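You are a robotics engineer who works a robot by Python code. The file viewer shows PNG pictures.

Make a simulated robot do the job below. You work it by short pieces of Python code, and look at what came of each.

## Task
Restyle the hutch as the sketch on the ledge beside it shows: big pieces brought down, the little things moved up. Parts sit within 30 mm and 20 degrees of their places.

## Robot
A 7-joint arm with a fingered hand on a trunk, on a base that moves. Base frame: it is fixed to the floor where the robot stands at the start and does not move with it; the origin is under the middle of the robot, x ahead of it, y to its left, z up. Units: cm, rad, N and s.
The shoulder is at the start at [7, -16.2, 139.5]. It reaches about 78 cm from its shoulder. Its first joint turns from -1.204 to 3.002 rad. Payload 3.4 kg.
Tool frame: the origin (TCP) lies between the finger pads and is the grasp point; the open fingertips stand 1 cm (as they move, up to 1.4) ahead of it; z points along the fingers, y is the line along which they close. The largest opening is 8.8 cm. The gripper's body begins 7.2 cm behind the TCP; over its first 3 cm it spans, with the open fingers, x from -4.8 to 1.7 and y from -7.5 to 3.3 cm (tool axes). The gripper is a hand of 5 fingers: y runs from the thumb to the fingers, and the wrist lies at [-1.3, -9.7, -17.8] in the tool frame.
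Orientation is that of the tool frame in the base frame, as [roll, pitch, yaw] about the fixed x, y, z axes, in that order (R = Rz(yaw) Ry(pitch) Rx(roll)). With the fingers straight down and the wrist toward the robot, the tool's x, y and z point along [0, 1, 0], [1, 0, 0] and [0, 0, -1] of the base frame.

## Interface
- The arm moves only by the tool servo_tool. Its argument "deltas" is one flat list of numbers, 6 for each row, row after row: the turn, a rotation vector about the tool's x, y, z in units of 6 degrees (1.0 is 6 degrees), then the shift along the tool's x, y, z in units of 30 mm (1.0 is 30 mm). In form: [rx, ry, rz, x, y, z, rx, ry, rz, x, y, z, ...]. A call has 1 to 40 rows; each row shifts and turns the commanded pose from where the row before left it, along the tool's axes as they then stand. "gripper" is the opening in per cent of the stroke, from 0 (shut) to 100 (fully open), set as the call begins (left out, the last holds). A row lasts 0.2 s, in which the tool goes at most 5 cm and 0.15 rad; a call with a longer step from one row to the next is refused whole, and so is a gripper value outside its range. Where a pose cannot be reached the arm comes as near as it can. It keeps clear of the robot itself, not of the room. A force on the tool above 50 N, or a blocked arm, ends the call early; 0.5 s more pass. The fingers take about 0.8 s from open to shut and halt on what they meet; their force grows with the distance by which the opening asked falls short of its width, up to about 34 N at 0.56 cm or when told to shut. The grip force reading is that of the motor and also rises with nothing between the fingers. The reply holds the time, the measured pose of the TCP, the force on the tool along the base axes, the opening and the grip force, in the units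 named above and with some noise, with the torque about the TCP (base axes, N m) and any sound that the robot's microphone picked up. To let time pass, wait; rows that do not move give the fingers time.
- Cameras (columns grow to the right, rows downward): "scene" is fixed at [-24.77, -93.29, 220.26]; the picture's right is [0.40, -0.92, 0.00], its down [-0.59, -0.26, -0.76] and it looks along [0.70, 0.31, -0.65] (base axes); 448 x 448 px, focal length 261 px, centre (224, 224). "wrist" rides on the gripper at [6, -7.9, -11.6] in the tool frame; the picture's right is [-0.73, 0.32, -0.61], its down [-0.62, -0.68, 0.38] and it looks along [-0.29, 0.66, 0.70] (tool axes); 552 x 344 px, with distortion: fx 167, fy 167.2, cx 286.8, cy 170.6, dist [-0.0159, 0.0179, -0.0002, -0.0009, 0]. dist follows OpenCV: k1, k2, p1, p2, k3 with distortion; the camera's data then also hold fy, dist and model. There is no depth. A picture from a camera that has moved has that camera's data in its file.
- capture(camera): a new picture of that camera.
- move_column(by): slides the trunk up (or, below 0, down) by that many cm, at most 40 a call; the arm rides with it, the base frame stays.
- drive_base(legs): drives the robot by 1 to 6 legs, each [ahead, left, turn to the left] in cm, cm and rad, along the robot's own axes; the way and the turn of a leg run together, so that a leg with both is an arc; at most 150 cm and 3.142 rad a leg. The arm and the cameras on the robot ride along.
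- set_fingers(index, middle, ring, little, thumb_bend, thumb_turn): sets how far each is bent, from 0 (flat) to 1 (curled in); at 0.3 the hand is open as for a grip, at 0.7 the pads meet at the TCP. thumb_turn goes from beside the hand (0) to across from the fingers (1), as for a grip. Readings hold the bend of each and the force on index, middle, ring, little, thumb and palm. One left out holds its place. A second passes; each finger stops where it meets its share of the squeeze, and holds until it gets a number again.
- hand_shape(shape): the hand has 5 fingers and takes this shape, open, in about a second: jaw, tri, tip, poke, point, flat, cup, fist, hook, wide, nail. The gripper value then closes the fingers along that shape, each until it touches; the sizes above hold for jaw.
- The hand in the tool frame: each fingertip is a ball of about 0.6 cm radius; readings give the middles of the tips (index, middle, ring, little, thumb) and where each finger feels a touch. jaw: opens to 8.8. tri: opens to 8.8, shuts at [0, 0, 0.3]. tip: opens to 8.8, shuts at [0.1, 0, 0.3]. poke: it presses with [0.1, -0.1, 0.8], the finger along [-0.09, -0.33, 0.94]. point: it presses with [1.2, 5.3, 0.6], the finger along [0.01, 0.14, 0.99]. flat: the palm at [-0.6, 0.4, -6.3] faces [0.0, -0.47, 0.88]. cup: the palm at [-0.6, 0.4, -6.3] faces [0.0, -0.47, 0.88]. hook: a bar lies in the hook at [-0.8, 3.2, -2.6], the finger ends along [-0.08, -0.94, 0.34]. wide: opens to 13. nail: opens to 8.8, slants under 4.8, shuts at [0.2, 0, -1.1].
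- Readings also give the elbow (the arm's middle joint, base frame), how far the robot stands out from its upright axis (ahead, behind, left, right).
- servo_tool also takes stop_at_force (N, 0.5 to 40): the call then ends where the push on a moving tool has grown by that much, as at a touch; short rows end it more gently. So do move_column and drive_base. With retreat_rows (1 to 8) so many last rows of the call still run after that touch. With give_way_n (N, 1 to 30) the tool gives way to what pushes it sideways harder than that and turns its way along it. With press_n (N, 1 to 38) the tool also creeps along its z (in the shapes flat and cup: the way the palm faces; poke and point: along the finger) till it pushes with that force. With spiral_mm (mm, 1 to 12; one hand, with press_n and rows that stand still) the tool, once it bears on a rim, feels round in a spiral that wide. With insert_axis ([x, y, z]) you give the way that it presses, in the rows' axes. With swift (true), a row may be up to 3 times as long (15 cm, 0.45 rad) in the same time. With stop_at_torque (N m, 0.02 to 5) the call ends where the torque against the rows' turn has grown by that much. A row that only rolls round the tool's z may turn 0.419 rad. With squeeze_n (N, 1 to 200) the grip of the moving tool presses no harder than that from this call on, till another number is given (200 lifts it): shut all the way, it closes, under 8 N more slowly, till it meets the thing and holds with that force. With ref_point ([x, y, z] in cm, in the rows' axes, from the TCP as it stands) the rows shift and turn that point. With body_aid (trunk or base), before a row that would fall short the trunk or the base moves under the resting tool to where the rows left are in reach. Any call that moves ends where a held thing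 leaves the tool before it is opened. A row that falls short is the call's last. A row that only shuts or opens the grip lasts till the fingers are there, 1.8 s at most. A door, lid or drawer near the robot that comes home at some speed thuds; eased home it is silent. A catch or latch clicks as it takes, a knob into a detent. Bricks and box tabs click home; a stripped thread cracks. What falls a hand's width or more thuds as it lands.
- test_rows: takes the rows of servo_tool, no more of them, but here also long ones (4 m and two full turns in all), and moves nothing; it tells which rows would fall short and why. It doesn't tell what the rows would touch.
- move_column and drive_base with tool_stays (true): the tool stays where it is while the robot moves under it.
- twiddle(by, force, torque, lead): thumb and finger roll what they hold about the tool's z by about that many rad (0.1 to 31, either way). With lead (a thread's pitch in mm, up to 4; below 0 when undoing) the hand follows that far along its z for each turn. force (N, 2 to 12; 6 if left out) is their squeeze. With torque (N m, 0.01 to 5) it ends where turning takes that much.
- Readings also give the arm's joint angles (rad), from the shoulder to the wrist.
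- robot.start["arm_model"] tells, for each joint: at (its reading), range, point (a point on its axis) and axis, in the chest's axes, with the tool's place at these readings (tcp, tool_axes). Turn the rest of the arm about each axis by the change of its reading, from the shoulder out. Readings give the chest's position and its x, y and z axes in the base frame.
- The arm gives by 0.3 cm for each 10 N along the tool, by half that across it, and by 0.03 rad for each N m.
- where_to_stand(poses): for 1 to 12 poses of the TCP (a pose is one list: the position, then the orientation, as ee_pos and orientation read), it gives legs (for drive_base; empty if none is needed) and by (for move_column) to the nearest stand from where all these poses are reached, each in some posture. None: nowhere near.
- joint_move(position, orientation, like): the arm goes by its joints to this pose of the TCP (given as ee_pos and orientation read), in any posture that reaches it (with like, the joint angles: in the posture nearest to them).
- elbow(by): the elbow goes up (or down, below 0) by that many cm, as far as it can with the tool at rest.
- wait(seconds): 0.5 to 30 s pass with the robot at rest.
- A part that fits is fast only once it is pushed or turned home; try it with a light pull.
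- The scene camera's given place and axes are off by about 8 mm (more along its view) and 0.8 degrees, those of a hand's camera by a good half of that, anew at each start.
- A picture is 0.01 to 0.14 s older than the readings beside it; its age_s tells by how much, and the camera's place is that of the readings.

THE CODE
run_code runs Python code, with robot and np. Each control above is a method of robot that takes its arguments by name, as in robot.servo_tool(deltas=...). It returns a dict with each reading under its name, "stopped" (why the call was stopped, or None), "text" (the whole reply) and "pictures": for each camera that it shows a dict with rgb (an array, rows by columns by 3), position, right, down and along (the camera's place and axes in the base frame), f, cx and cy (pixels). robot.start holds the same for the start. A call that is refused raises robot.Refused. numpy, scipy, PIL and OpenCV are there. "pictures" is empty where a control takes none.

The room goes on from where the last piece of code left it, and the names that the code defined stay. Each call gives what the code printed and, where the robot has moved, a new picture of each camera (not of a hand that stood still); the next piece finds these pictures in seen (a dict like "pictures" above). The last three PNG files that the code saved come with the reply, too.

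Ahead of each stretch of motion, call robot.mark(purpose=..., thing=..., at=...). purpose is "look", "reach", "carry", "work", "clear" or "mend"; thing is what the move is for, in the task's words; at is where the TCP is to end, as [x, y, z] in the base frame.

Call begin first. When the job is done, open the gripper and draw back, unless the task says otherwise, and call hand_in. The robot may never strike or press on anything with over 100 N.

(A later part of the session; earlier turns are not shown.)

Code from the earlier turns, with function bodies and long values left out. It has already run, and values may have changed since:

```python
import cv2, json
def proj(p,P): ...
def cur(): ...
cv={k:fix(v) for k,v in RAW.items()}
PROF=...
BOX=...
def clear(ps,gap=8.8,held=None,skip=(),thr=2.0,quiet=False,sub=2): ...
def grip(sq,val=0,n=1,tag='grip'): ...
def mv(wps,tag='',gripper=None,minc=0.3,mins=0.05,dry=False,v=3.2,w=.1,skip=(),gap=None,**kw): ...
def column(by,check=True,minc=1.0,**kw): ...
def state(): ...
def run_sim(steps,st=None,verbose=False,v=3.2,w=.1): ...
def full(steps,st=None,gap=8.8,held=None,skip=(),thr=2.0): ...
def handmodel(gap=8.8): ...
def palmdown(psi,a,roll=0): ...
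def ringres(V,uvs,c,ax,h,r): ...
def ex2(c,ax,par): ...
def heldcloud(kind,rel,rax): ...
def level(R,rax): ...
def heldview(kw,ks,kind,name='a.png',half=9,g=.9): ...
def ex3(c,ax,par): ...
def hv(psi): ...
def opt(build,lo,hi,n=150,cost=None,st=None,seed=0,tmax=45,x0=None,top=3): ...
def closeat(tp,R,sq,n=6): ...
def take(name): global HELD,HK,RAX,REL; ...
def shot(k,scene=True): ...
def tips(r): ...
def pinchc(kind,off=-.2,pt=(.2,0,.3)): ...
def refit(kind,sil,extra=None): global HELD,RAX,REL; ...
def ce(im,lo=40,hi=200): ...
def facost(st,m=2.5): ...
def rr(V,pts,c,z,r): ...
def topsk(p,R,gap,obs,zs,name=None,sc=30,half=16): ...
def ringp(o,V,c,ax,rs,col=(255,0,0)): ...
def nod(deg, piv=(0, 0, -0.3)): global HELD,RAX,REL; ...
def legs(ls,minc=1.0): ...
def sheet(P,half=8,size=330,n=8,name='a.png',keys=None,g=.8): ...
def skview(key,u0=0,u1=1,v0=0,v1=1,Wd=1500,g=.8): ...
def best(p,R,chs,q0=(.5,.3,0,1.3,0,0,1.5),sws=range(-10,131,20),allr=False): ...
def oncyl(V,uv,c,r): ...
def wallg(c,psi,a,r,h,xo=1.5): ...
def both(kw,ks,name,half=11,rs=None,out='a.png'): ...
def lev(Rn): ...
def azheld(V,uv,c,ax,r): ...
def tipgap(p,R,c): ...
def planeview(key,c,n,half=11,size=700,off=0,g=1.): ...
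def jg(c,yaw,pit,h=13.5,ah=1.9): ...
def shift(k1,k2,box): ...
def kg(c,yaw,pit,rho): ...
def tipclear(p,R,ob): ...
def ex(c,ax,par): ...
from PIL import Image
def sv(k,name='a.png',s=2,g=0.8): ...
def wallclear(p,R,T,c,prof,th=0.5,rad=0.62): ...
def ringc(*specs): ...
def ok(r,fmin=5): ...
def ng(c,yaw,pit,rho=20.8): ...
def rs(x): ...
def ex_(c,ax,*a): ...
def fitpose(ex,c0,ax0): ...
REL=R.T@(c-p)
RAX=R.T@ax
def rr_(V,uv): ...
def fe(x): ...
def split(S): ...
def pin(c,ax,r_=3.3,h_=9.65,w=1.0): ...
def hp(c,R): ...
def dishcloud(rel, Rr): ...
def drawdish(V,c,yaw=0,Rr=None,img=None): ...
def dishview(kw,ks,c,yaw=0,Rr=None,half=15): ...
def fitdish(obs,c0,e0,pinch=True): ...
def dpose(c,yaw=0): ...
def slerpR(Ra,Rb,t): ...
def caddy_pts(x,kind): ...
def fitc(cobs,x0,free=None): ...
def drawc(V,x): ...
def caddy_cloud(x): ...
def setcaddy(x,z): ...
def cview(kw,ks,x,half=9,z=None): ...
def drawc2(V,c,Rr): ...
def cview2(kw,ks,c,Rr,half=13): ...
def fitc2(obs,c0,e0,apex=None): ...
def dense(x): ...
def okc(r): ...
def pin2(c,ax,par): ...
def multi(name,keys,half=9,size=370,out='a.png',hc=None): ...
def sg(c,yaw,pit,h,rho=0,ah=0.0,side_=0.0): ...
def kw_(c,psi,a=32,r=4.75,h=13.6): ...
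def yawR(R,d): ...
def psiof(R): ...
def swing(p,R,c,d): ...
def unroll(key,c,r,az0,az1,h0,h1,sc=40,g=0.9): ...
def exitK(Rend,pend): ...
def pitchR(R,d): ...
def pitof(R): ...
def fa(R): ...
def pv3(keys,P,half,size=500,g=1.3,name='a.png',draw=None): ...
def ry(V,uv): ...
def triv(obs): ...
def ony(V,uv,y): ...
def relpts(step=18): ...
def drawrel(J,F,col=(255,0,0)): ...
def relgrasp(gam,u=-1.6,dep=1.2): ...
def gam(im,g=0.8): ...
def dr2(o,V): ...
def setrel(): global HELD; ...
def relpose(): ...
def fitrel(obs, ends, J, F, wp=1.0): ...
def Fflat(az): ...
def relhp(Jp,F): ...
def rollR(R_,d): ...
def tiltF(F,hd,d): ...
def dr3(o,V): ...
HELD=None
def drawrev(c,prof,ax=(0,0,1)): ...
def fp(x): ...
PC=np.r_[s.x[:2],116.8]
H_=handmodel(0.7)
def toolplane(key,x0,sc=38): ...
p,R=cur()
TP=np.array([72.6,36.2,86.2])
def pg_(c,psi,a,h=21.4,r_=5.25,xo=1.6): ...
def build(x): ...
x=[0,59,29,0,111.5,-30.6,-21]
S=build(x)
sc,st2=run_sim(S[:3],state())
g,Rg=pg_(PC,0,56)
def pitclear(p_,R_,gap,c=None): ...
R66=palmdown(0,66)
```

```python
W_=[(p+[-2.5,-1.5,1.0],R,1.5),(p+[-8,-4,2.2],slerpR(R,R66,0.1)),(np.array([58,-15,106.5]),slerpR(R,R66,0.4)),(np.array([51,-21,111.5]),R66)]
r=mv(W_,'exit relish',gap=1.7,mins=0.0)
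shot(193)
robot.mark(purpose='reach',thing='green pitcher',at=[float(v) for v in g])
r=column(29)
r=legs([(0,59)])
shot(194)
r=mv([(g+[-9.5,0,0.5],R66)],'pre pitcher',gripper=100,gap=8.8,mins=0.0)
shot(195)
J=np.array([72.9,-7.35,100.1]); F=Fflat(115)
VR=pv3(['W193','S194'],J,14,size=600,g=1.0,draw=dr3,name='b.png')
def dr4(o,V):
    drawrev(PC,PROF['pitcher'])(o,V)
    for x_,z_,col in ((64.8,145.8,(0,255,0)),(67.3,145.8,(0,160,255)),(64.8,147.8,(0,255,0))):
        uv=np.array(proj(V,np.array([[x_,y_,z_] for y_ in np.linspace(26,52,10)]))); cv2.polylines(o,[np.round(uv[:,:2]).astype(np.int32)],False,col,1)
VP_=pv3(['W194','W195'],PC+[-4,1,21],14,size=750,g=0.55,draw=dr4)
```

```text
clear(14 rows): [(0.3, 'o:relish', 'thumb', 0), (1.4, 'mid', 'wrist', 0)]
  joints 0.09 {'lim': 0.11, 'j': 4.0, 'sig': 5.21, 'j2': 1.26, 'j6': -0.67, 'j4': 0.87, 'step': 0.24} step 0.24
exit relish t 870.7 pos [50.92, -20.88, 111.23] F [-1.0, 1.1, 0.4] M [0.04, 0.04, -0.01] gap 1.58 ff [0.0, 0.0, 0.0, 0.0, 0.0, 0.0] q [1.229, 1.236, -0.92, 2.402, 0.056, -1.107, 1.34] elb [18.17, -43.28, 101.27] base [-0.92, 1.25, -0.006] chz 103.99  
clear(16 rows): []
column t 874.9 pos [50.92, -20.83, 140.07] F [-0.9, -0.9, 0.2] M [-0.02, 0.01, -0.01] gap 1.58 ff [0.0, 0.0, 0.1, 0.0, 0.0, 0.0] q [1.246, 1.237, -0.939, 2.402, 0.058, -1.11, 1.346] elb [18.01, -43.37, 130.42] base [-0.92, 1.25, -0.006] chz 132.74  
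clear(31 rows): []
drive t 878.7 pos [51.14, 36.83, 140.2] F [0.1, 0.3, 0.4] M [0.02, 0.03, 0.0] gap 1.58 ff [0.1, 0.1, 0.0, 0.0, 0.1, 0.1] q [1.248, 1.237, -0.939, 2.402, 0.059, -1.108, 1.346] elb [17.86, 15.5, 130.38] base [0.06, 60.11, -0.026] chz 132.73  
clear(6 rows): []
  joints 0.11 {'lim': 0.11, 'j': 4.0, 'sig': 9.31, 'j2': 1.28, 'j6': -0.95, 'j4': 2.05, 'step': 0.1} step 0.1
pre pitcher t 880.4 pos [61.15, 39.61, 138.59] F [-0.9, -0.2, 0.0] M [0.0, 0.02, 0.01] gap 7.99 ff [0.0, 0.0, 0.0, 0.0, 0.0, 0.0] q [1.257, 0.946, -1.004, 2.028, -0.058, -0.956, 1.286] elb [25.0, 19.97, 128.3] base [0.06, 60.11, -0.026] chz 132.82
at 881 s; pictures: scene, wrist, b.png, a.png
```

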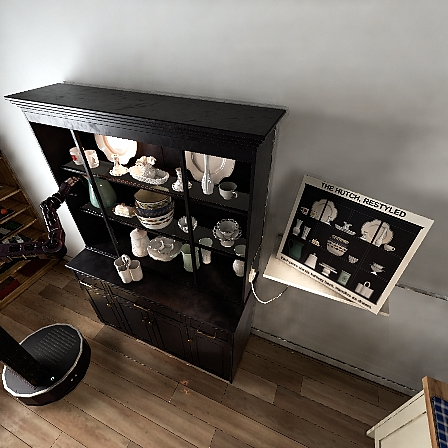

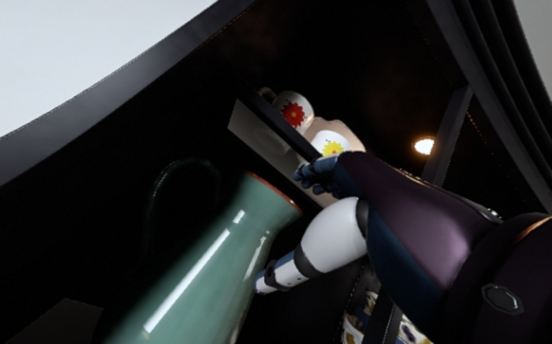

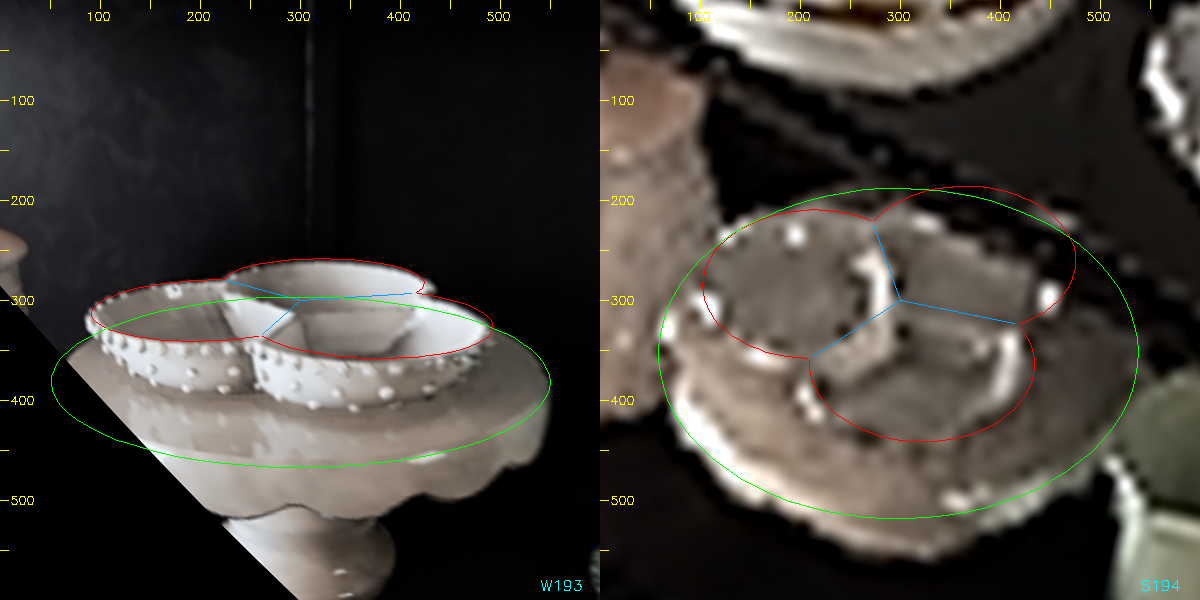

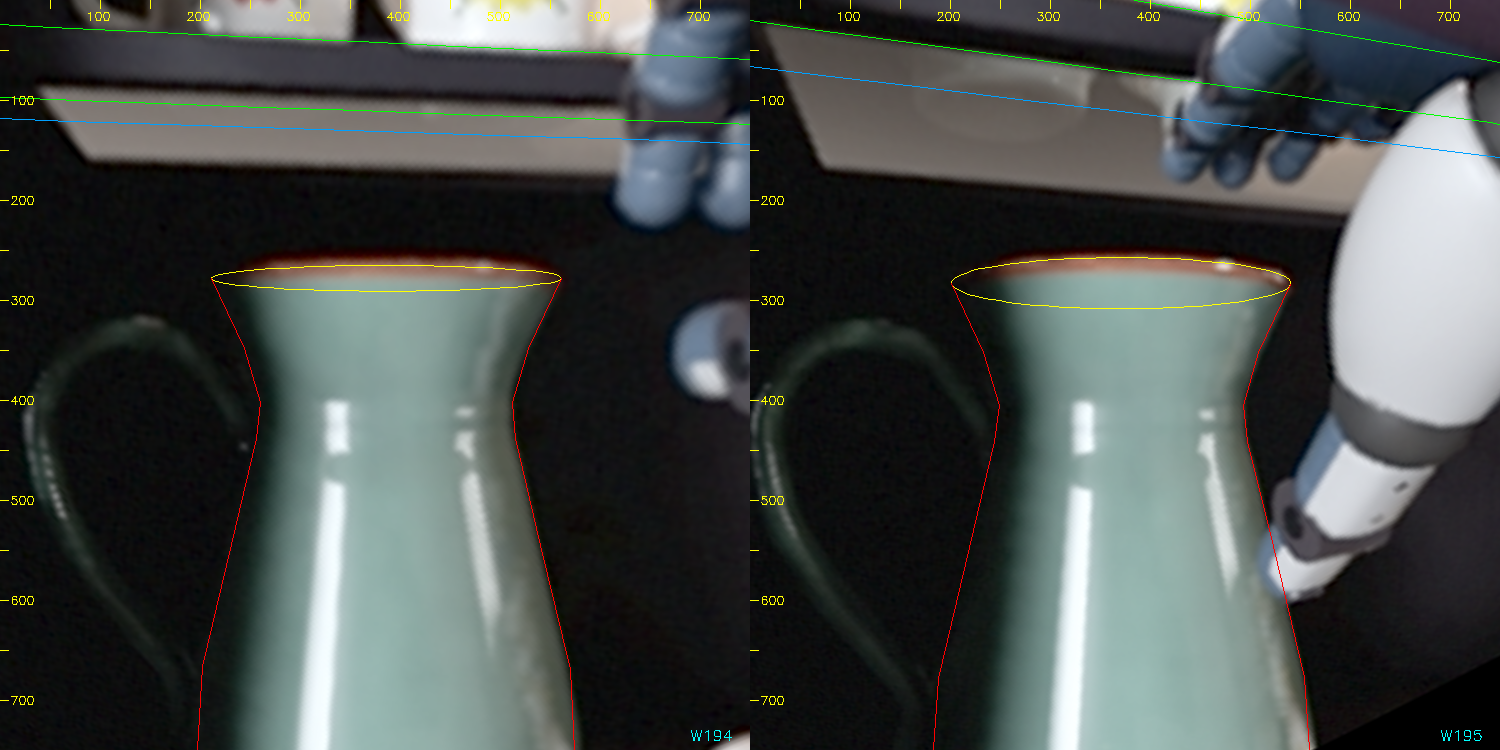

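```python
def lineY(obs):
    A=[];b=[]
    for V,uv in obs:
        o,d=ry(V,uv); n=np.array([-d[2],d[0]]); n/=np.linalg.norm(n); A.append(n); b.append(n@o[[0,2]])
    x,*_=np.linalg.lstsq(np.array(A),np.array(b),rcond=None); return x,np.array(A)@x-np.array(b)
print([np.round(V['position'],1) for V in VP_])
print('rail low',lineY([(VP_[0],(100,87)),(VP_[0],(300,94)),(VP_[0],(550,104)),(VP_[1],(100,36)),(VP_[1],(250,58)),(VP_[1],(400,80))]))
print('rail top',lineY([(VP_[0],(250,40)),(VP_[0],(450,49)),(VP_[0],(550,55)),(VP_[1],(420,12)),(VP_[1],(350,1))]))
for V,uv in ((VP_[0],(390,252)),(VP_[1],(380,249))):
    o,d=ry(V,uv); t=np.linspace(5,50,4501); P=o+t[:,None]*d; rr=np.hypot(P[:,0]-PC[0],P[:,1]-PC[1]); i=np.argmax(rr<6.9); print('rim top',P[i])
VQ=pv3(['W194','W195','W45'],np.array([65.5,42,146.5]),5,size=500,g=0.4)
```

```text
[array([ 37.7,  43.8, 138.9]), array([ 47.5,  46.2, 137.3])]
rail low (array([ 67.04, 146.8 ]), array([ 0.01, -0.01,  0.  , -0.04, -0.  ,  0.04]))
rail top (array([ 65.02, 147.75]), array([-0.01, -0.02,  0.03, -0.01,  0.01]))
rim top [ 68.92  38.87 142.09]
rim top [ 69.06  39.61 141.95]
at 881 s; pictures: a.png
```

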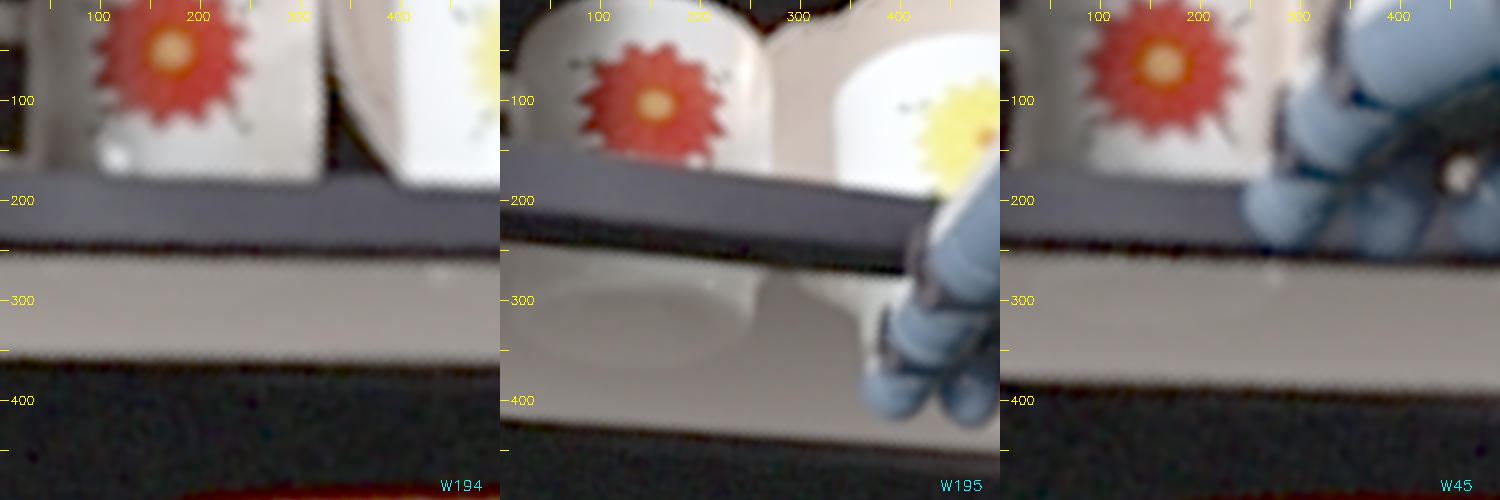

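```python
BOX['toprail']=(64.8,67.3,-66,53,146.4,147.9)
PROF['pitcher'][-1]=(25.05,7.1)
g,Rg=pg_(PC,0,54,h=21.5,r_=5.2,xo=1.5); print(g)
r=mv([(g+[-3.5,0,0.75],R66,2.0),(g+[-0.8,0,0.55],palmdown(0,62),1.5)],'over rim',gap=8.8,mins=0.0,skip=('o:pitcher',))
print(r['stopped'])
r=mv([(g,Rg,0.4)],'curl',gripper=52,gap=5,mins=0.0,skip=('o:pitcher',),w=0.05); tips(r)
shot(196)
VP_=pv3(['W196','S196'],PC+[-4,1,19],14,size=750,g=0.55,draw=drawrev(PC,PROF['pitcher']))
```

```text
[ 70.56  39.49 138.3 ]
clear(7 rows): [(0.9, 'toprail', 'fing', 3)]
  joints 0.24 {'lim': 0.46, 'j': 6.0, 'sig': 10.28, 'j2': 0.99, 'j6': -0.76, 'j4': 1.63, 'step': 0.09} step 0.09
over rim t 885.4 pos [69.47, 39.48, 138.94] F [0.2, 0.2, -0.5] M [-0.02, -0.01, 0.01] gap 7.99 ff [0.0, 0.0, 0.1, 0.0, 0.0, 0.0] q [1.388, 0.768, -1.075, 1.62, 0.037, -0.761, 1.199] elb [29.35, 23.55, 129.69] base [0.06, 60.11, -0.026] chz 132.78  
None
clear(5 rows): [(1.1, 'toprail', 'palm', 1)]
  joints 0.25 {'lim': 0.61, 'j': 6.0, 'sig': 9.79, 'j2': 0.82, 'j6': -0.76, 'j4': 1.56, 'step': 0.08} step 0.08
curl t 886.9 pos [70.59, 39.6, 138.46] F [0.0, -0.7, -0.6] M [-0.02, -0.02, 0.01] gap 4.47 ff [0.0, 0.1, 0.0, 0.1, 0.0, 0.0] q [1.485, 0.738, -1.141, 1.531, 0.274, -0.789, 1.066] elb [30.2, 24.5, 132.08] base [0.06, 60.11, -0.026] chz 132.78  
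   [[0.53, 2.93, 0.3], [-0.93, 2.91, 0.34], [-2.32, 2.86, 0.12], [-3.59, 3.11, -1.09], [0.02, -2.88, 0.2]] None mean None gf 0.0
at 887 s; pictures: scene, wrist, a.png
```

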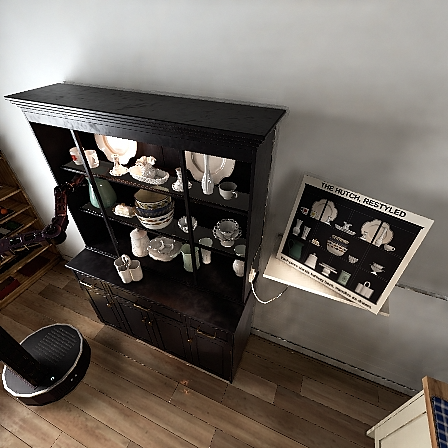

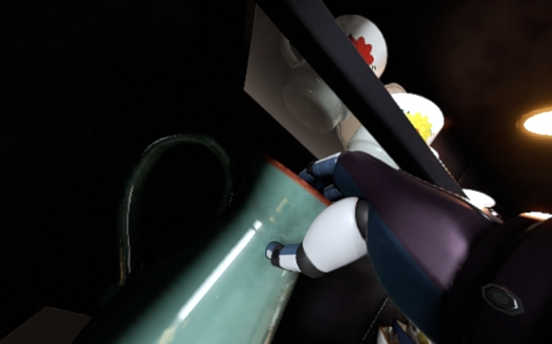

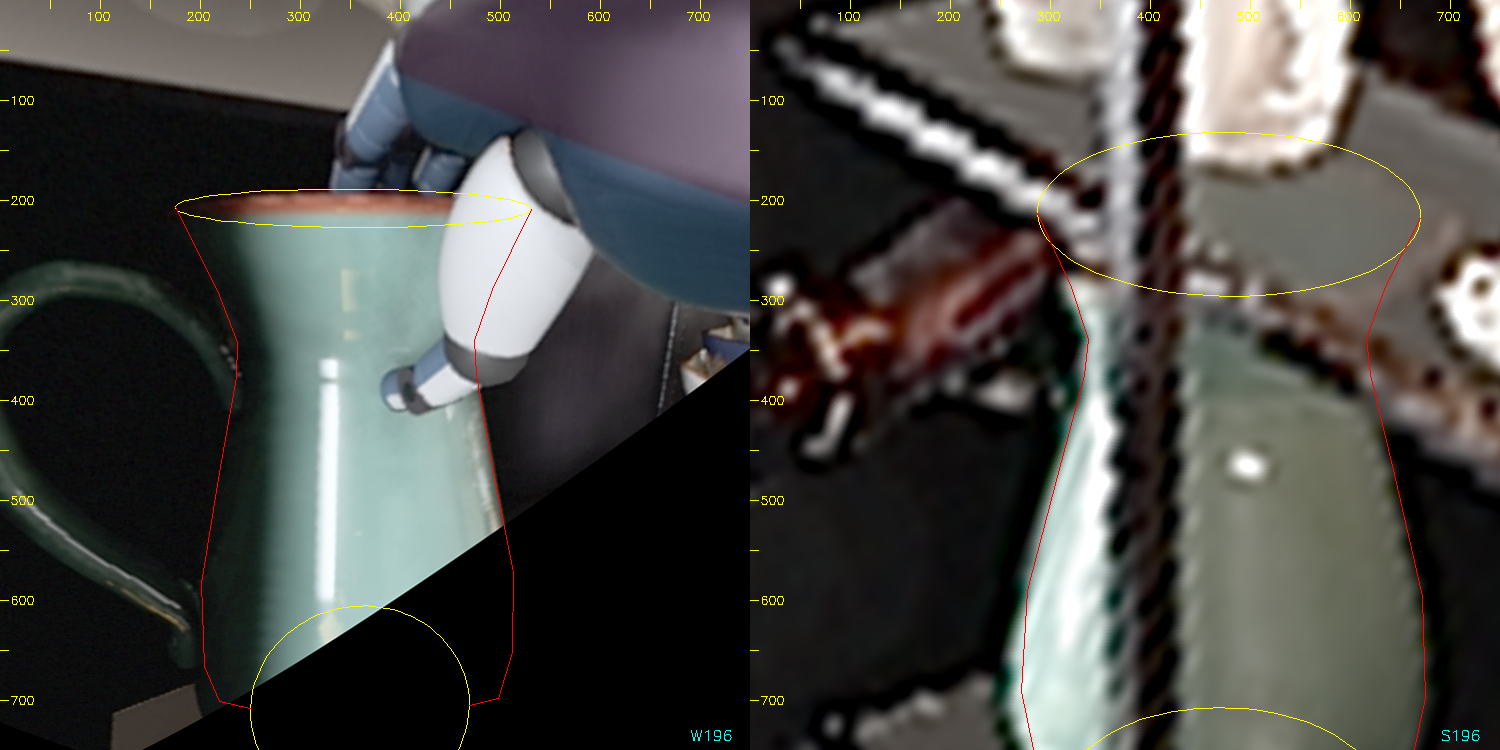

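```python
PROF['pitcher']=[(0,6.0),(1.5,7.4),(4.5,7.9),(9,7.6),(14,6.4),(18.3,5.35),(19.6,5.2),(21,5.45),(23,6.15),(25.05,7.1)]
hs,rs=np.array(PROF['pitcher']).T; hh=np.linspace(10,hs[-1]-0.28,200); WL=np.c_[np.interp(hh,hs,rs)-0.28,hh]
def firstcontact(p_,R_):
    res={}
    for gp_ in np.arange(5,-1.5,-0.1):
        H=handmodel(gp_); Fg=np.array(H['fing']).reshape(4,12,4)
        for nm,v_ in list(zip('imrl',Fg))+[('t',np.array(H['thumb']))]:
            if nm in res: continue
            P=p_+v_[:,:3]@R_.T-PC; Q=np.c_[np.hypot(P[:,0],P[:,1]),P[:,2]]
            DD=np.linalg.norm(Q[:,None]-WL[None],axis=2); D=DD.min(1)-0.28-v_[:,3]; i=D.argmin()
            if D[i]<0:
                j=DD[i].argmin(); n=WL[j]-Q[i]
                res[nm]='%s gap%.1f z%.1f h%.1f ang%.0f tipclr%.1f'%(nm,gp_,v_[i,2],WL[j,1],np.degrees(np.arctan2(n[1],abs(n[0]))),D[-1])
    return ' | '.join(res.get(k,'-') for k in 'imrlt')
for h,r_,a in ((21.65,5.2,54),(21.65,5.2,48),(22.1,5.4,54),(22.1,5.4,48),(21.9,5.3,51)):
    print(h,a,firstcontact(*pg_(PC,0,a,h=h,r_=r_,xo=1.5)))
```

```text
Traceback (most recent call last):
  File "code359", line 16, in <module>
    print(h,a,firstcontact(*pg_(PC,0,a,h=h,r_=r_,xo=1.5)))
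              ~~~~~~~~~~~~^^^^^^^^^^^^^^^^^^^^^^^^^^^^^^^
  File "code359", line 6, in firstcontact
    H=handmodel(gp_); Fg=np.array(H['fing']).reshape(4,12,4)
                         ~~~~~~~~~~~~~~~~~~~~~~~~~~~^^^^^^^^
ValueError: cannot reshape array of size 180 into shape (4,12,4)
at 887 s; pictures: none, as the robot has not moved
```

```python
def firstcontact(p_,R_):
    res={}
    for gp_ in np.arange(5,-1.5,-0.1):
        H=handmodel(gp_); Fg=np.array(H['fing']); n4=len(Fg)
        cuts=[0]+[i+1 for i in range(n4-1) if Fg[i+1,2]<Fg[i,2]-2]+[n4]
        G=[Fg[a_:b_] for a_,b_ in zip(cuts[:-1],cuts[1:])]
        for nm,v_ in list(zip('imrl',G))+[('t',np.array(H['thumb']))]:
            if nm in res: continue
            P=p_+v_[:,:3]@R_.T-PC; Q=np.c_[np.hypot(P[:,0],P[:,1]),P[:,2]]
            DD=np.linalg.norm(Q[:,None]-WL[None],axis=2); D=DD.min(1)-0.28-v_[:,3]; i=D.argmin()
            if D[i]<0:
                j=DD[i].argmin(); n=WL[j]-Q[i]
                res[nm]='%s gap%.1f z%.1f h%.1f ang%.0f tipclr%.1f'%(nm,gp_,v_[i,2],WL[j,1],np.degrees(np.arctan2(n[1],abs(n[0]))),D[-1])
    return ' | '.join(res.get(k,'-') for k in 'imrlt')
for h,r_,a in ((21.65,5.2,54),(21.65,5.2,48),(22.1,5.4,54),(22.1,5.4,48),(21.9,5.3,51)):
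    print(h,a,firstcontact(*pg_(PC,0,a,h=h,r_=r_,xo=1.5)))
```

```text
21.65 54 i gap1.6 z-3.0 h24.8 ang-71 tipclr0.2 | m gap0.1 z0.3 h21.7 ang-19 tipclr-0.0 | r gap0.6 z0.0 h22.1 ang-19 tipclr-0.0 | l gap3.2 z-2.4 h24.8 ang-30 tipclr0.1 | t gap1.4 z0.2 h20.6 ang10 tipclr-0.0
21.65 48 i gap1.0 z0.3 h21.9 ang-21 tipclr-0.0 | m gap0.1 z0.3 h21.7 ang-19 tipclr-0.0 | r gap0.5 z0.0 h22.0 ang-17 tipclr-0.0 | l gap2.5 z-1.2 h23.4 ang-27 tipclr-0.0 | t gap1.1 z0.3 h20.8 ang9 tipclr-0.0
22.1 54 i gap1.1 z-0.2 h23.1 ang-26 tipclr-0.0 | m gap0.2 z0.3 h22.2 ang-22 tipclr-0.0 | r gap0.7 z0.0 h22.6 ang-17 tipclr-0.0 | l gap3.0 z-1.8 h24.7 ang-24 tipclr0.0 | t gap1.2 z0.2 h21.3 ang20 tipclr-0.0
22.1 48 i gap1.0 z0.3 h22.5 ang-17 tipclr-0.0 | m gap0.2 z0.3 h22.1 ang-22 tipclr-0.0 | r gap0.6 z0.0 h22.5 ang-20 tipclr-0.0 | l gap2.4 z-1.2 h23.9 ang-25 tipclr-0.0 | t gap1.0 z0.3 h21.4 ang22 tipclr-0.0
21.9 51 i gap1.0 z0.3 h22.2 ang-22 tipclr-0.0 | m gap0.1 z0.3 h21.9 ang-18 tipclr-0.0 | r gap0.6 z0.0 h22.3 ang-19 tipclr-0.0 | l gap2.7 z-2.4 h24.8 ang-36 tipclr0.0 | t gap1.1 z0.3 h21.1 ang20 tipclr-0.0
at 887 s; pictures: none, as the robot has not moved
```

```python
g,Rg=pg_(PC,0,52,h=21.95,r_=5.3,xo=1.4); print(g)
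r=closeat(g,Rg,34,n=7); r=grip(34,n=3)
take('pitcher'); HK='pitcher'
p,R=cur()
hb=np.array([[PC[0]-0.8+dx_,PC[1]+y_,116.8+h_] for dx_ in (-1.2,1.2) for y_,h_ in ((7,22),(10,23.6),(12.5,22.5),(14.1,18.5),(13.3,14.5),(11,11),(8.5,8.5))])
HB=(hb-p)@R; HELD=np.vstack([HELD,HB]); BOX.pop('phandle',None)
shot(197)
VP_=pv3(['W197','S197'],PC+[-4,1,19],14,size=750,g=0.55,draw=drawrev(PC,PROF['pitcher']))
```

```text
[ 70.46  39.39 138.75]
close t 888.8 pos [70.5, 39.25, 138.68] F [-0.1, -0.4, 0.5] M [0.04, 0.16, 0.02] gap 0.54 ff [4.6, 0.0, 0.8, 0.4, 5.3, 0.0] q [1.52, 0.742, -1.157, 1.518, 0.354, -0.806, 1.016] elb [30.11, 24.2, 132.75] base [0.06, 60.11, -0.026] chz 132.78  
   [[0.48, 0.63, 0.25], [-0.86, 0.3, 0.36], [-2.28, 0.48, 0.1], [-3.6, 1.82, -1.0], [-0.02, -1.42, 0.29]] [[0.78, 1.47, -2.87], None, [-2.43, -0.06, -0.19], [-4.14, 1.93, -2.41], [0.04, -1.02, 0.52]] [0.47, 0.01, 0.86] 33.7
grip t 890.0 pos [70.42, 39.2, 138.61] F [-0.4, -0.6, 0.7] M [-0.14, 0.63, 0.03] gap 0.33 ff [21.3, 5.5, 6.8, 2.6, 32.8, 0.1] q [1.531, 0.742, -1.166, 1.513, 0.38, -0.813, 0.997] elb [30.34, 24.16, 132.83] base [0.06, 60.11, -0.026] chz 132.78  
  gf 34.1 tips [[0.55, 0.31, 0.21], [-0.66, 0.2, 0.06], [-2.33, 0.27, -0.03], [-3.62, 1.59, -1.09], [0.02, -1.16, 0.2]] [('touch', [[0.76, 1.62, -2.86], [-0.57, -0.23, -0.15], [-2.42, -0.03, -0.09], [-3.95, 1.86, -2.57], [0.06, -0.76, 0.33]])]
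at 890 s; pictures: scene, wrist, a.png
```

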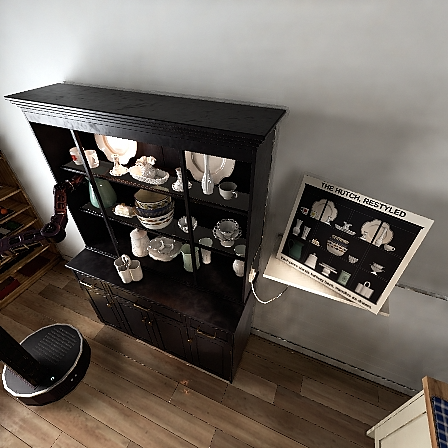

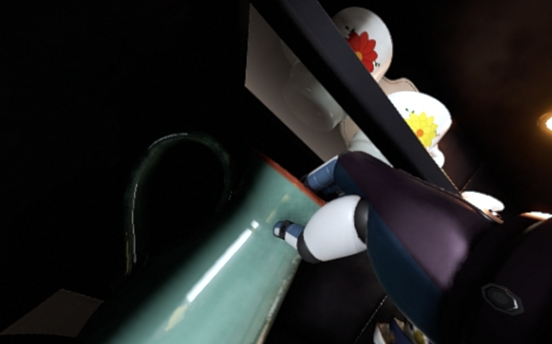

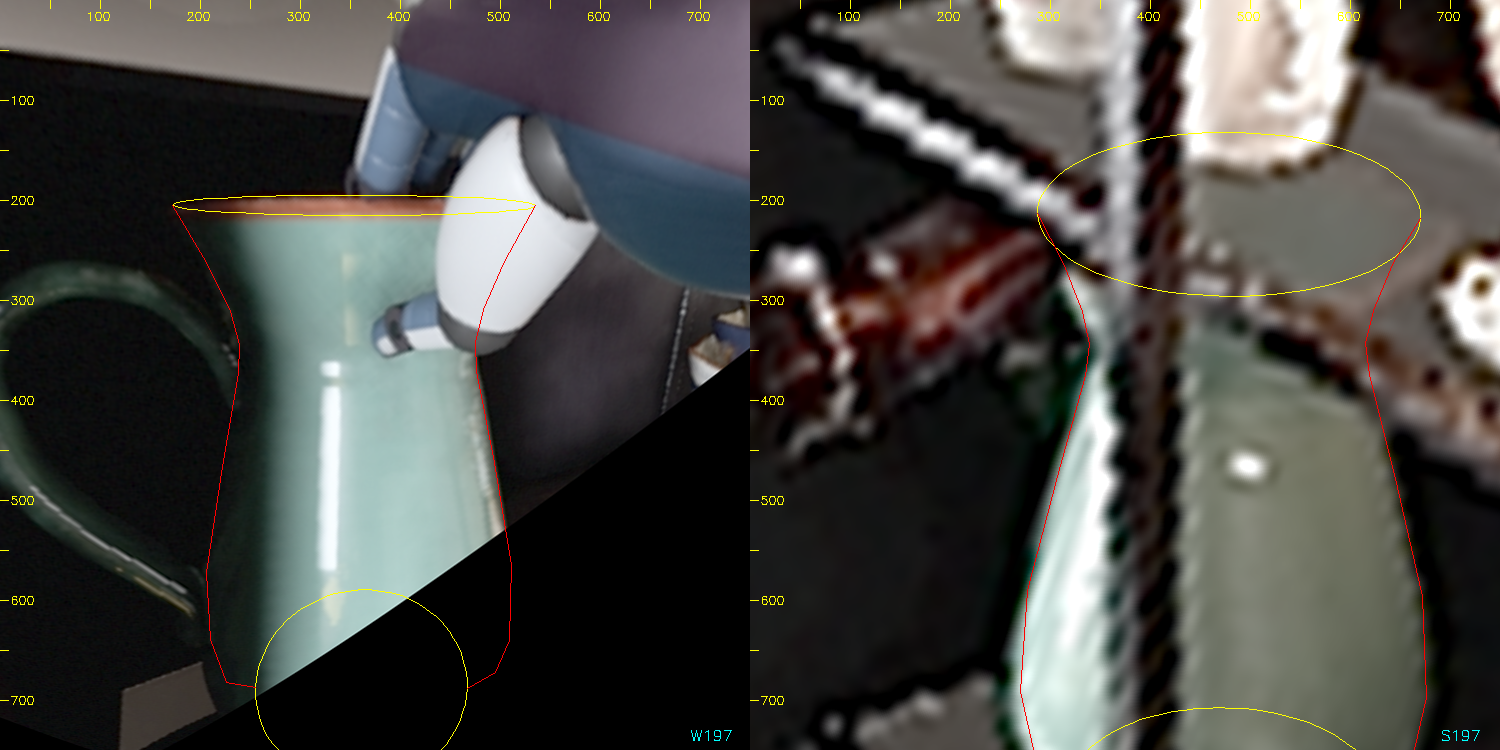

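```python
robot.mark(purpose='carry',thing='green pitcher',at=[float(v) for v in pg_(TP,0,52,h=21.95,r_=5.3,xo=1.4)[0]])
p,R=cur(); p0_=p.copy()
r=mv([(p+[0,0,0.5],R,0.2),(p+[-0.6,-0.1,0.95],R,0.25)],'test lift',gap=0.5,minc=-0.6,mins=0.0); print(r['stopped']); tips(r)
shot(198)
p,R=cur(); c=p+R@REL
VP_=pv3(['W198','S198'],PC+[-4,1,14],17,size=750,g=0.55,draw=drawrev(c,PROF['pitcher'],R@RAX))
```

```text
clear(8 rows): [(-0.4, 'toprail', 'palm', 7), (0.1, 'mid', 'HELD', 0), (0.2, 'top', 'palm', 7), (0.9, 'sideL', 'HELD', 0)]
  joints 0.27 {'lim': 0.57, 'j': 6.0, 'sig': 9.53, 'j2': 0.81, 'j6': -0.81, 'j4': 1.51, 'step': 0.06} step 0.06
test lift t 891.9 pos [70.24, 39.09, 139.22] F [1.8, -0.3, -19.6] M [0.07, 0.38, 0.03] gap 0.25 ff [21.0, 4.9, 3.7, 0.3, 33.7, 7.1] q [1.541, 0.752, -1.154, 1.541, 0.394, -0.84, 0.995] elb [30.18, 24.16, 133.01] base [0.06, 60.11, -0.026] chz 132.57  
  off by [ 0.42 -0.01 -0.34] 0.5
None
   [[0.55, 0.31, 0.21], [-0.69, 0.07, 0.05], [-2.29, 0.23, -0.01], [-3.45, 1.33, -1.09], [0.21, -1.05, 0.18]] [[0.79, 1.63, -2.78], [-0.57, -0.3, -0.1], [-2.28, -0.2, -0.16], None, [0.07, -0.9, 0.31]] mean None gf 34.0
at 892 s; pictures: scene, wrist, a.png
```

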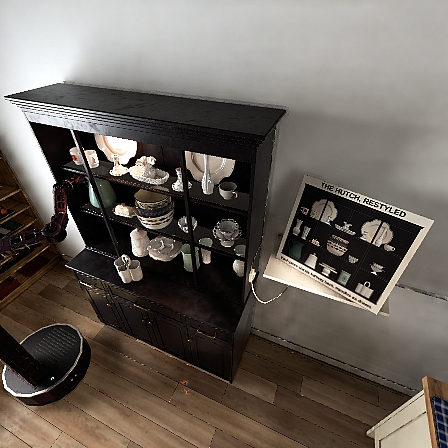

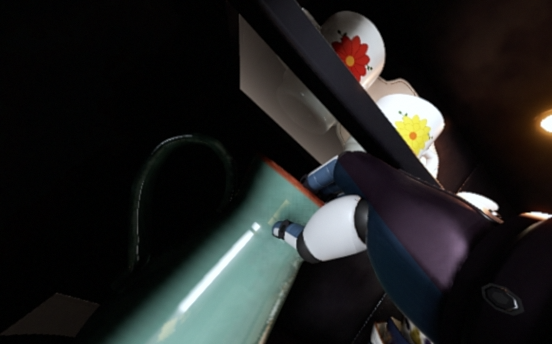

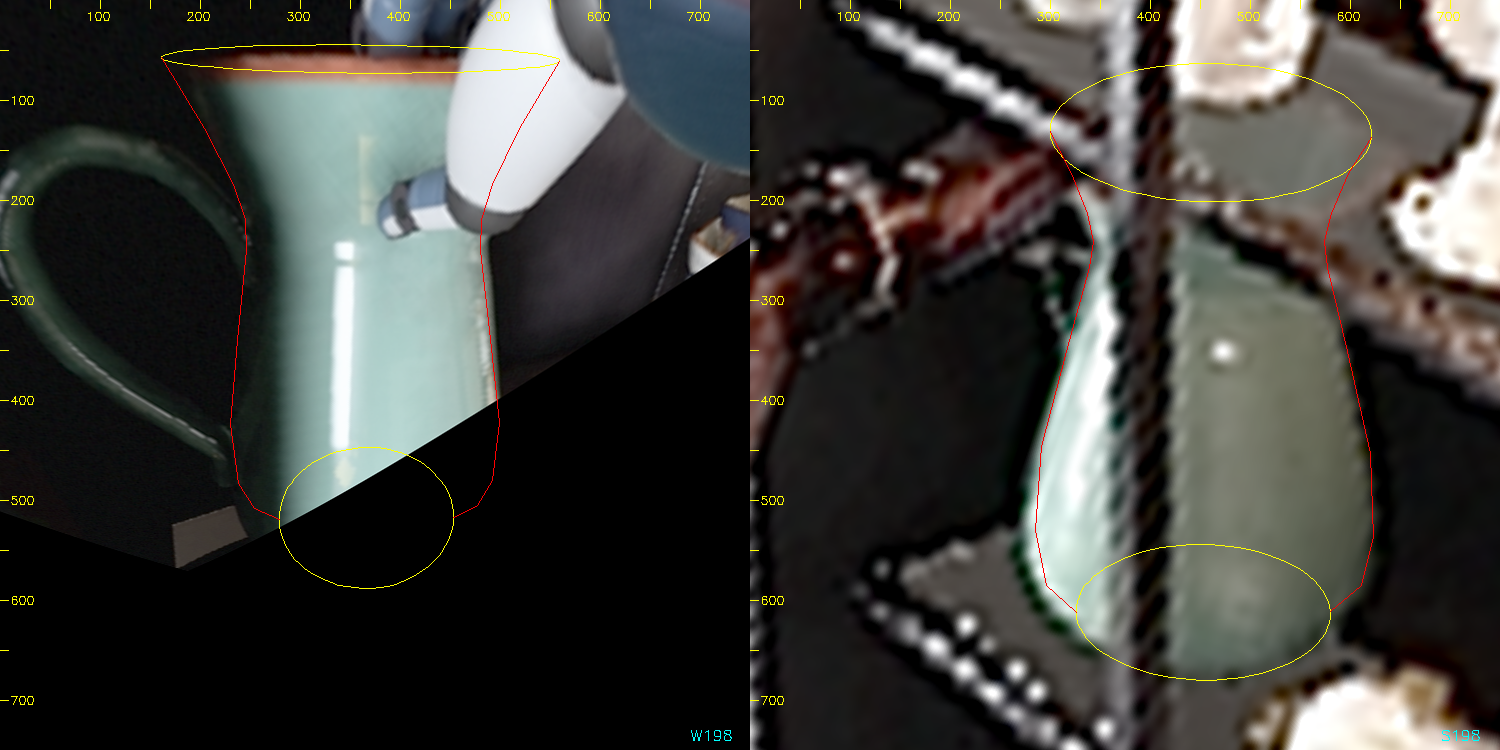

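```python
BOX['toprail']=(64.8,67.3,-66,53,146.3,147.9)
p,R=cur()
W_=[(p+[-0.3,0,-0.25],R,0.3),(p+[-3.0,-0.7,-0.2],R,0.6),(p+[-4.2,-1.1,0.5],R,0.6),(p+[-5.0,-1.4,1.3],R,0.6)]
r=mv(W_,'draw',gap=0.5,minc=-0.6,mins=0.0); print(r['stopped']); tips(r)
shot(199)
p,R=cur(); c=p+R@REL; print(c,R@RAX)
VP_=pv3(['W199','S199'],c+[-4,1,14],17,size=750,g=0.55,draw=drawrev(c,PROF['pitcher'],R@RAX))
```

```text
clear(13 rows): [(-0.1, 'toprail', 'palm', 0), (0.3, 'mid', 'HELD', 2), (0.6, 'top', 'palm', 0), (1.0, 'sideL', 'HELD', 0)]
  joints 0.27 {'lim': 0.46, 'j': 6.0, 'sig': 9.71, 'j2': 0.95, 'j6': -0.84, 'j4': 1.54, 'step': 0.06} step 0.06
draw t 895.5 pos [64.91, 37.62, 140.89] F [0.0, 0.1, -12.3] M [0.02, 0.62, 0.03] gap 0.25 ff [23.2, 5.2, 3.1, 0.6, 35.4, 0.0] q [1.562, 0.901, -1.14, 1.766, 0.447, -0.929, 1.019] elb [26.84, 20.68, 133.58] base [0.06, 60.11, -0.026] chz 132.71  
  off by [-0.33 -0.07  0.37] 0.7
None
   [[0.5, 0.33, 0.12], [-0.69, 0.07, 0.05], [-2.19, 0.19, -0.01], [-3.69, 1.37, -1.08], [0.21, -1.05, 0.18]] [[0.45, -0.01, 0.04], [-0.63, -0.25, -0.14], [-2.3, -0.22, -0.18], [-4.04, 1.78, -2.57], [0.11, -0.92, 0.3]] mean None gf 34.2
[ 70.45  36.5  119.12] [-0.01 -0.    1.  ]
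at 896 s; pictures: scene, wrist, a.png
```

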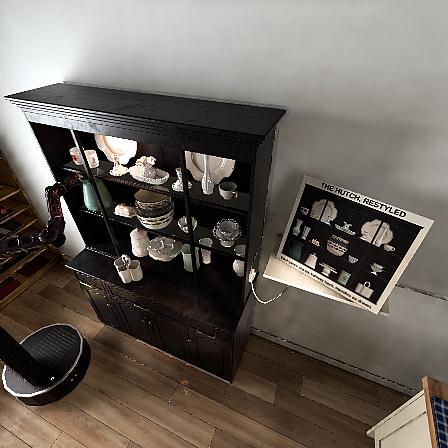

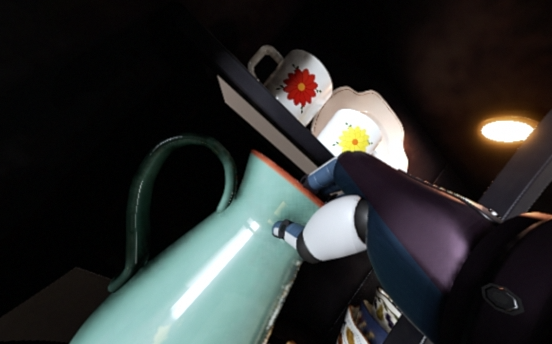

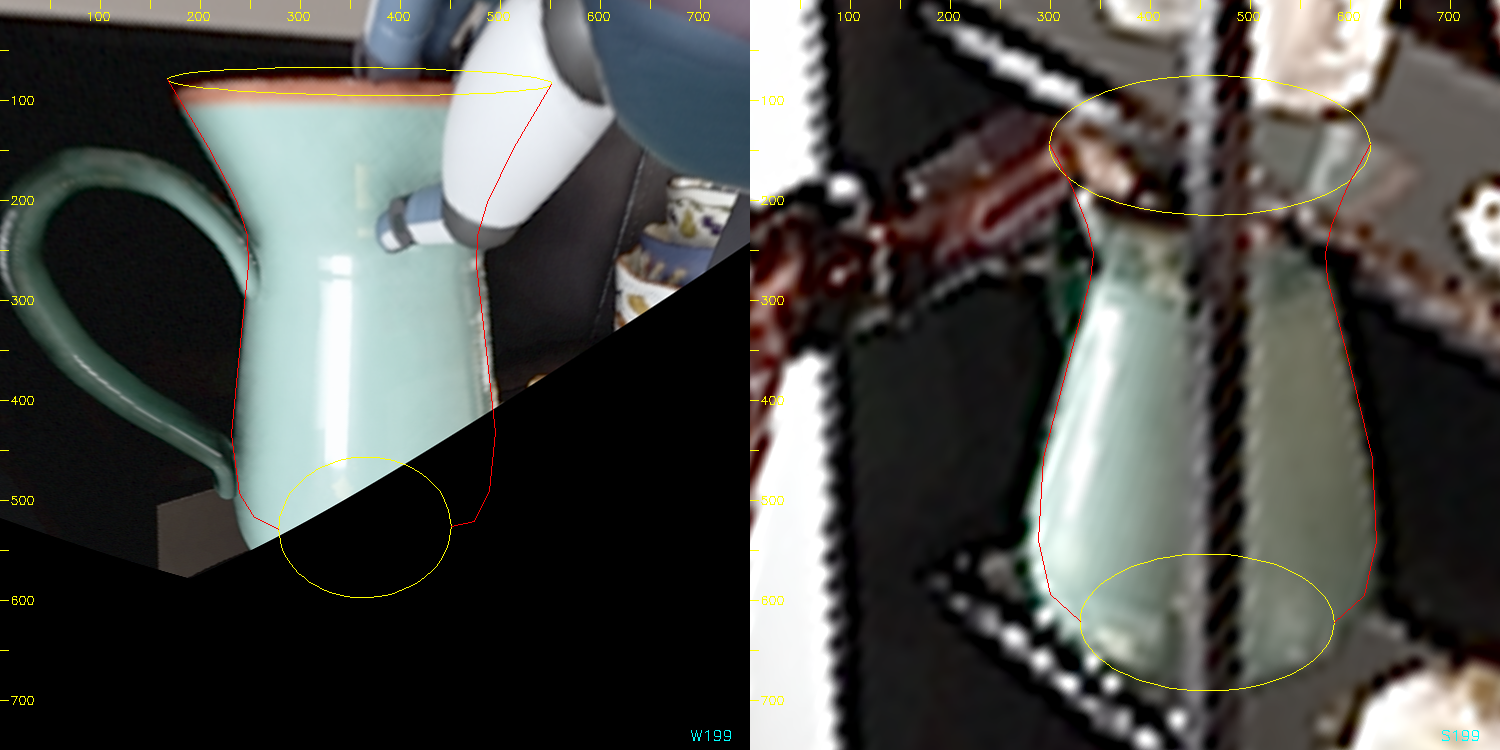

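```python
REL=REL+R.T@np.array([0,0,-0.25]); HELD=HELD+R.T@np.array([0,0,-0.25])
BOX['mid']=(64.4,92,-66,54,116.0,116.8); BOX['midrail']=(64.4,67.2,-66,54,115.2,116.8)
p,R=cur()
W_=[(p+[-3,-0.1,0],R,1.2),(p+[-12,-0.2,0],R,2.0),(np.array([49.4,37.4,140.9]),R,1.2)]
full([('arm',W_),('base',(0,0,-30.7))],gap=0.5,held=HELD,thr=2.5)
r=mv(W_,'out',gap=0.5,minc=0.3,mins=0.0); tips(r); ok(r,10)
shot(200)
p,R=cur(); c=p+R@REL; print(c,R@RAX)
VP_=pv3(['W200','S200'],c+[-4,1,14],17,size=750,g=0.55,draw=drawrev(c,PROF['pitcher'],R@RAX))
```

```text
arm {'lim': 0.11, 'j': 4.0, 'sig': 10.25, 'j2': 1.31, 'j6': -0.93, 'j4': 1.77, 'step': 0.08} err 0 step 0.08 end [ 1.58  1.31 -1.04  2.4   0.59 -1.2   1.18] sw 73
score 0.11 {'lim': 0.11, 'j': 4.0, 'sig': 10.25, 'j2': 1.31, 'j6': -0.93, 'j4': 1.77, 'step': 0.08}
clear(12 rows): [(0.4, 'toprail', 'fing', 0), (1.1, 'top', 'fing', 0), (1.5, 'butter', 'HELD', 1.5), (2.0, 'mid', 'HELD', 0), (2.0, 'midrail', 'HELD', 0), (2.3, 'toprail', 'HELD', 2.5)]
clear(12 rows): [(1.4, 'mid', 'HELD', 2.5), (1.4, 'midrail', 'HELD', 2.5), (1.8, 'floor', 'HELD', 11)]
forearm: []
clear(12 rows): [(0.4, 'toprail', 'fing', 0), (1.1, 'top', 'fing', 0)]
  joints 0.11 {'lim': 0.11, 'j': 4.0, 'sig': 10.25, 'j2': 1.31, 'j6': -0.93, 'j4': 1.77, 'step': 0.08} step 0.08
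out t 898.3 pos [49.21, 37.46, 140.87] F [-0.9, 0.9, -12.2] M [0.02, 0.62, -0.01] gap 0.25 ff [23.6, 5.2, 2.9, 0.5, 35.3, 0.0] q [1.562, 1.244, -1.03, 2.389, 0.567, -1.216, 1.176] elb [17.84, 15.14, 134.36] base [0.06, 60.11, -0.026] chz 132.73  
   [[0.5, 0.33, 0.12], [-0.69, 0.07, 0.05], [-2.16, 0.2, -0.07], [-3.61, 1.28, -1.1], [0.21, -1.05, 0.18]] [[0.85, 1.51, -2.48], [-0.64, -0.23, -0.08], [-2.28, -0.26, -0.14], [-4.16, 1.62, -2.57], [0.15, -0.8, 0.19]] mean None gf 33.8
[ 54.75  36.34 118.85] [-0.01 -0.    1.  ]
at 898 s; pictures: scene, wrist, a.png
```

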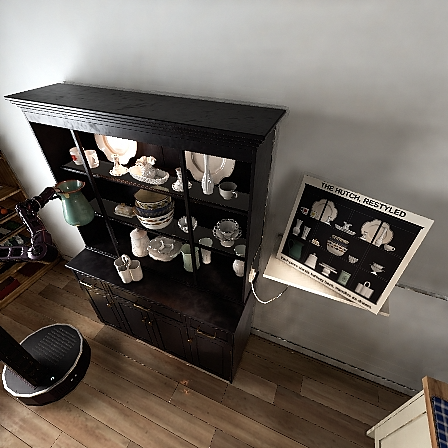

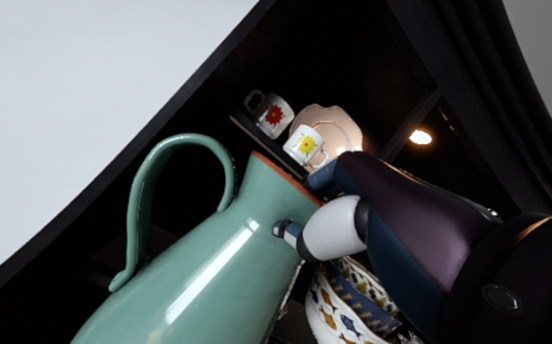

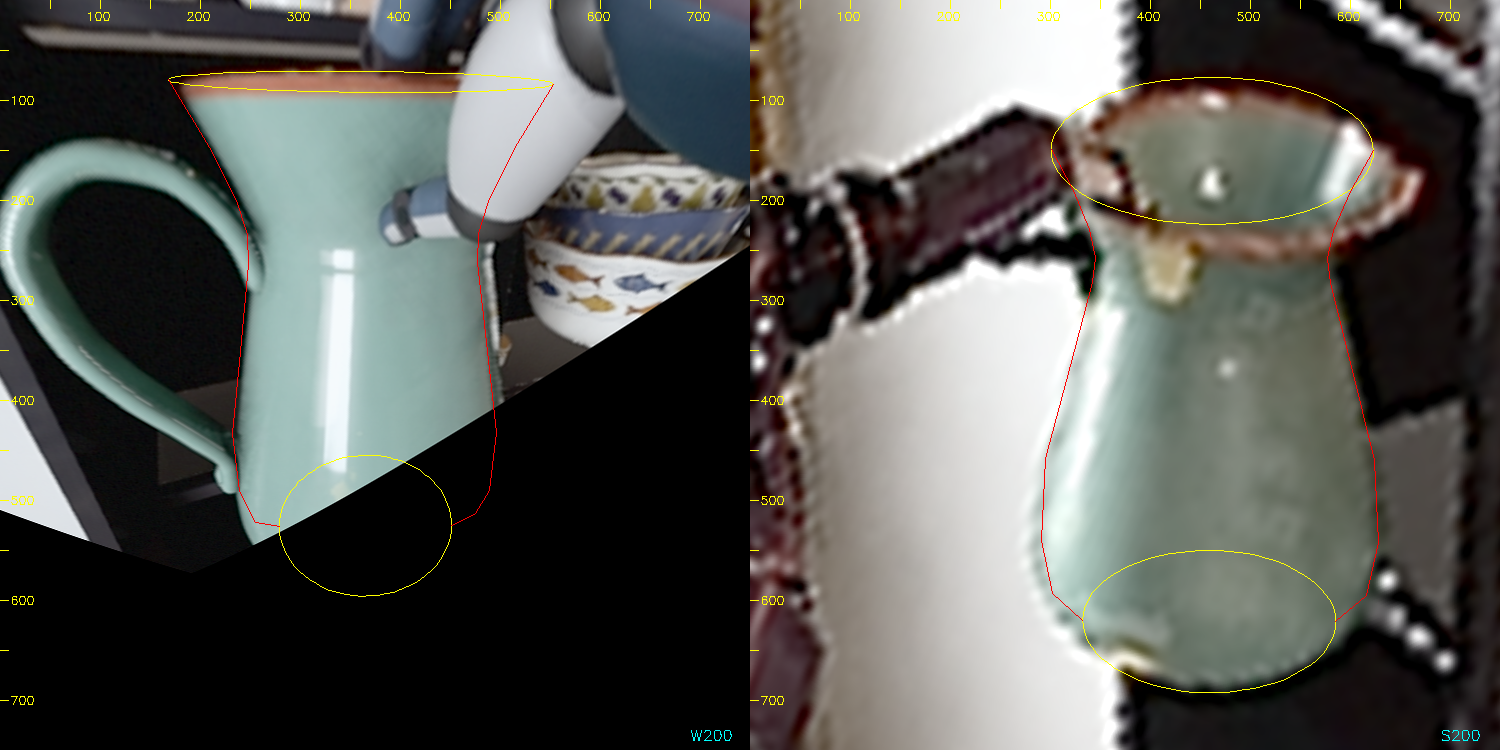

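```python
r=column(-30.8); ok(r,10)
p,R=cur(); print(p+R@REL)
Rl=lev(R); Rl=yawR(Rl,psiof(R)-psiof(Rl))
TP=np.array([72.8,36.2,86.2])
W_=[hp(TP+[-13,0,1.7],R)+(2.0,),hp(TP+[-5,0,1.5],R)+(2.0,),hp(TP+[-0.3,0,0.7],Rl)+(1.0,)]
r=mv(W_,'in',gap=0.5,minc=0.2,mins=0.0); tips(r); ok(r,10)
shot(201)
p,R=cur(); c=p+R@REL; print(c,R@RAX)
VP_=pv3(['W201','S201'],c+[-4,1,14],17,size=750,g=0.55,draw=drawrev(c,PROF['pitcher'],R@RAX))
```

```text
clear(17 rows): [(1.6, 'mid', 'HELD', 4), (1.6, 'midrail', 'HELD', 4), (1.7, 'floor', 'HELD', 16)]
column t 902.4 pos [49.19, 37.47, 110.09] F [-0.7, -0.1, -12.7] M [0.06, 0.68, 0.0] gap 0.25 ff [24.6, 5.0, 2.8, 0.8, 36.1, 0.1] q [1.571, 1.246, -1.038, 2.391, 0.567, -1.215, 1.18] elb [17.52, 15.37, 103.48] base [0.06, 60.11, -0.026] chz 101.99  
[54.73 36.35 88.07]
clear(14 rows): [(-0.3, 'midrail', 'fing', 13), (0.3, 'mid', 'fing', 13), (0.5, 'floor', 'HELD', 12)]
  joints 0.12 {'lim': 0.12, 'j': 4.0, 'sig': 9.73, 'j2': 1.29, 'j6': -0.86, 'j4': 1.69, 'step': 0.08} step 0.08
Traceback (most recent call last):
  File "code365", line 6, in <module>
    r=mv(W_,'in',gap=0.5,minc=0.2,mins=0.0); tips(r); ok(r,10)
  File "code35", line 10, in mv
    assert not c or c[0][0]>=minc,'clearance'
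           ^^^^^^^^^^^^^^^^^^^^^^
AssertionError: clearance
at 902 s; pictures: scene, wrist
```

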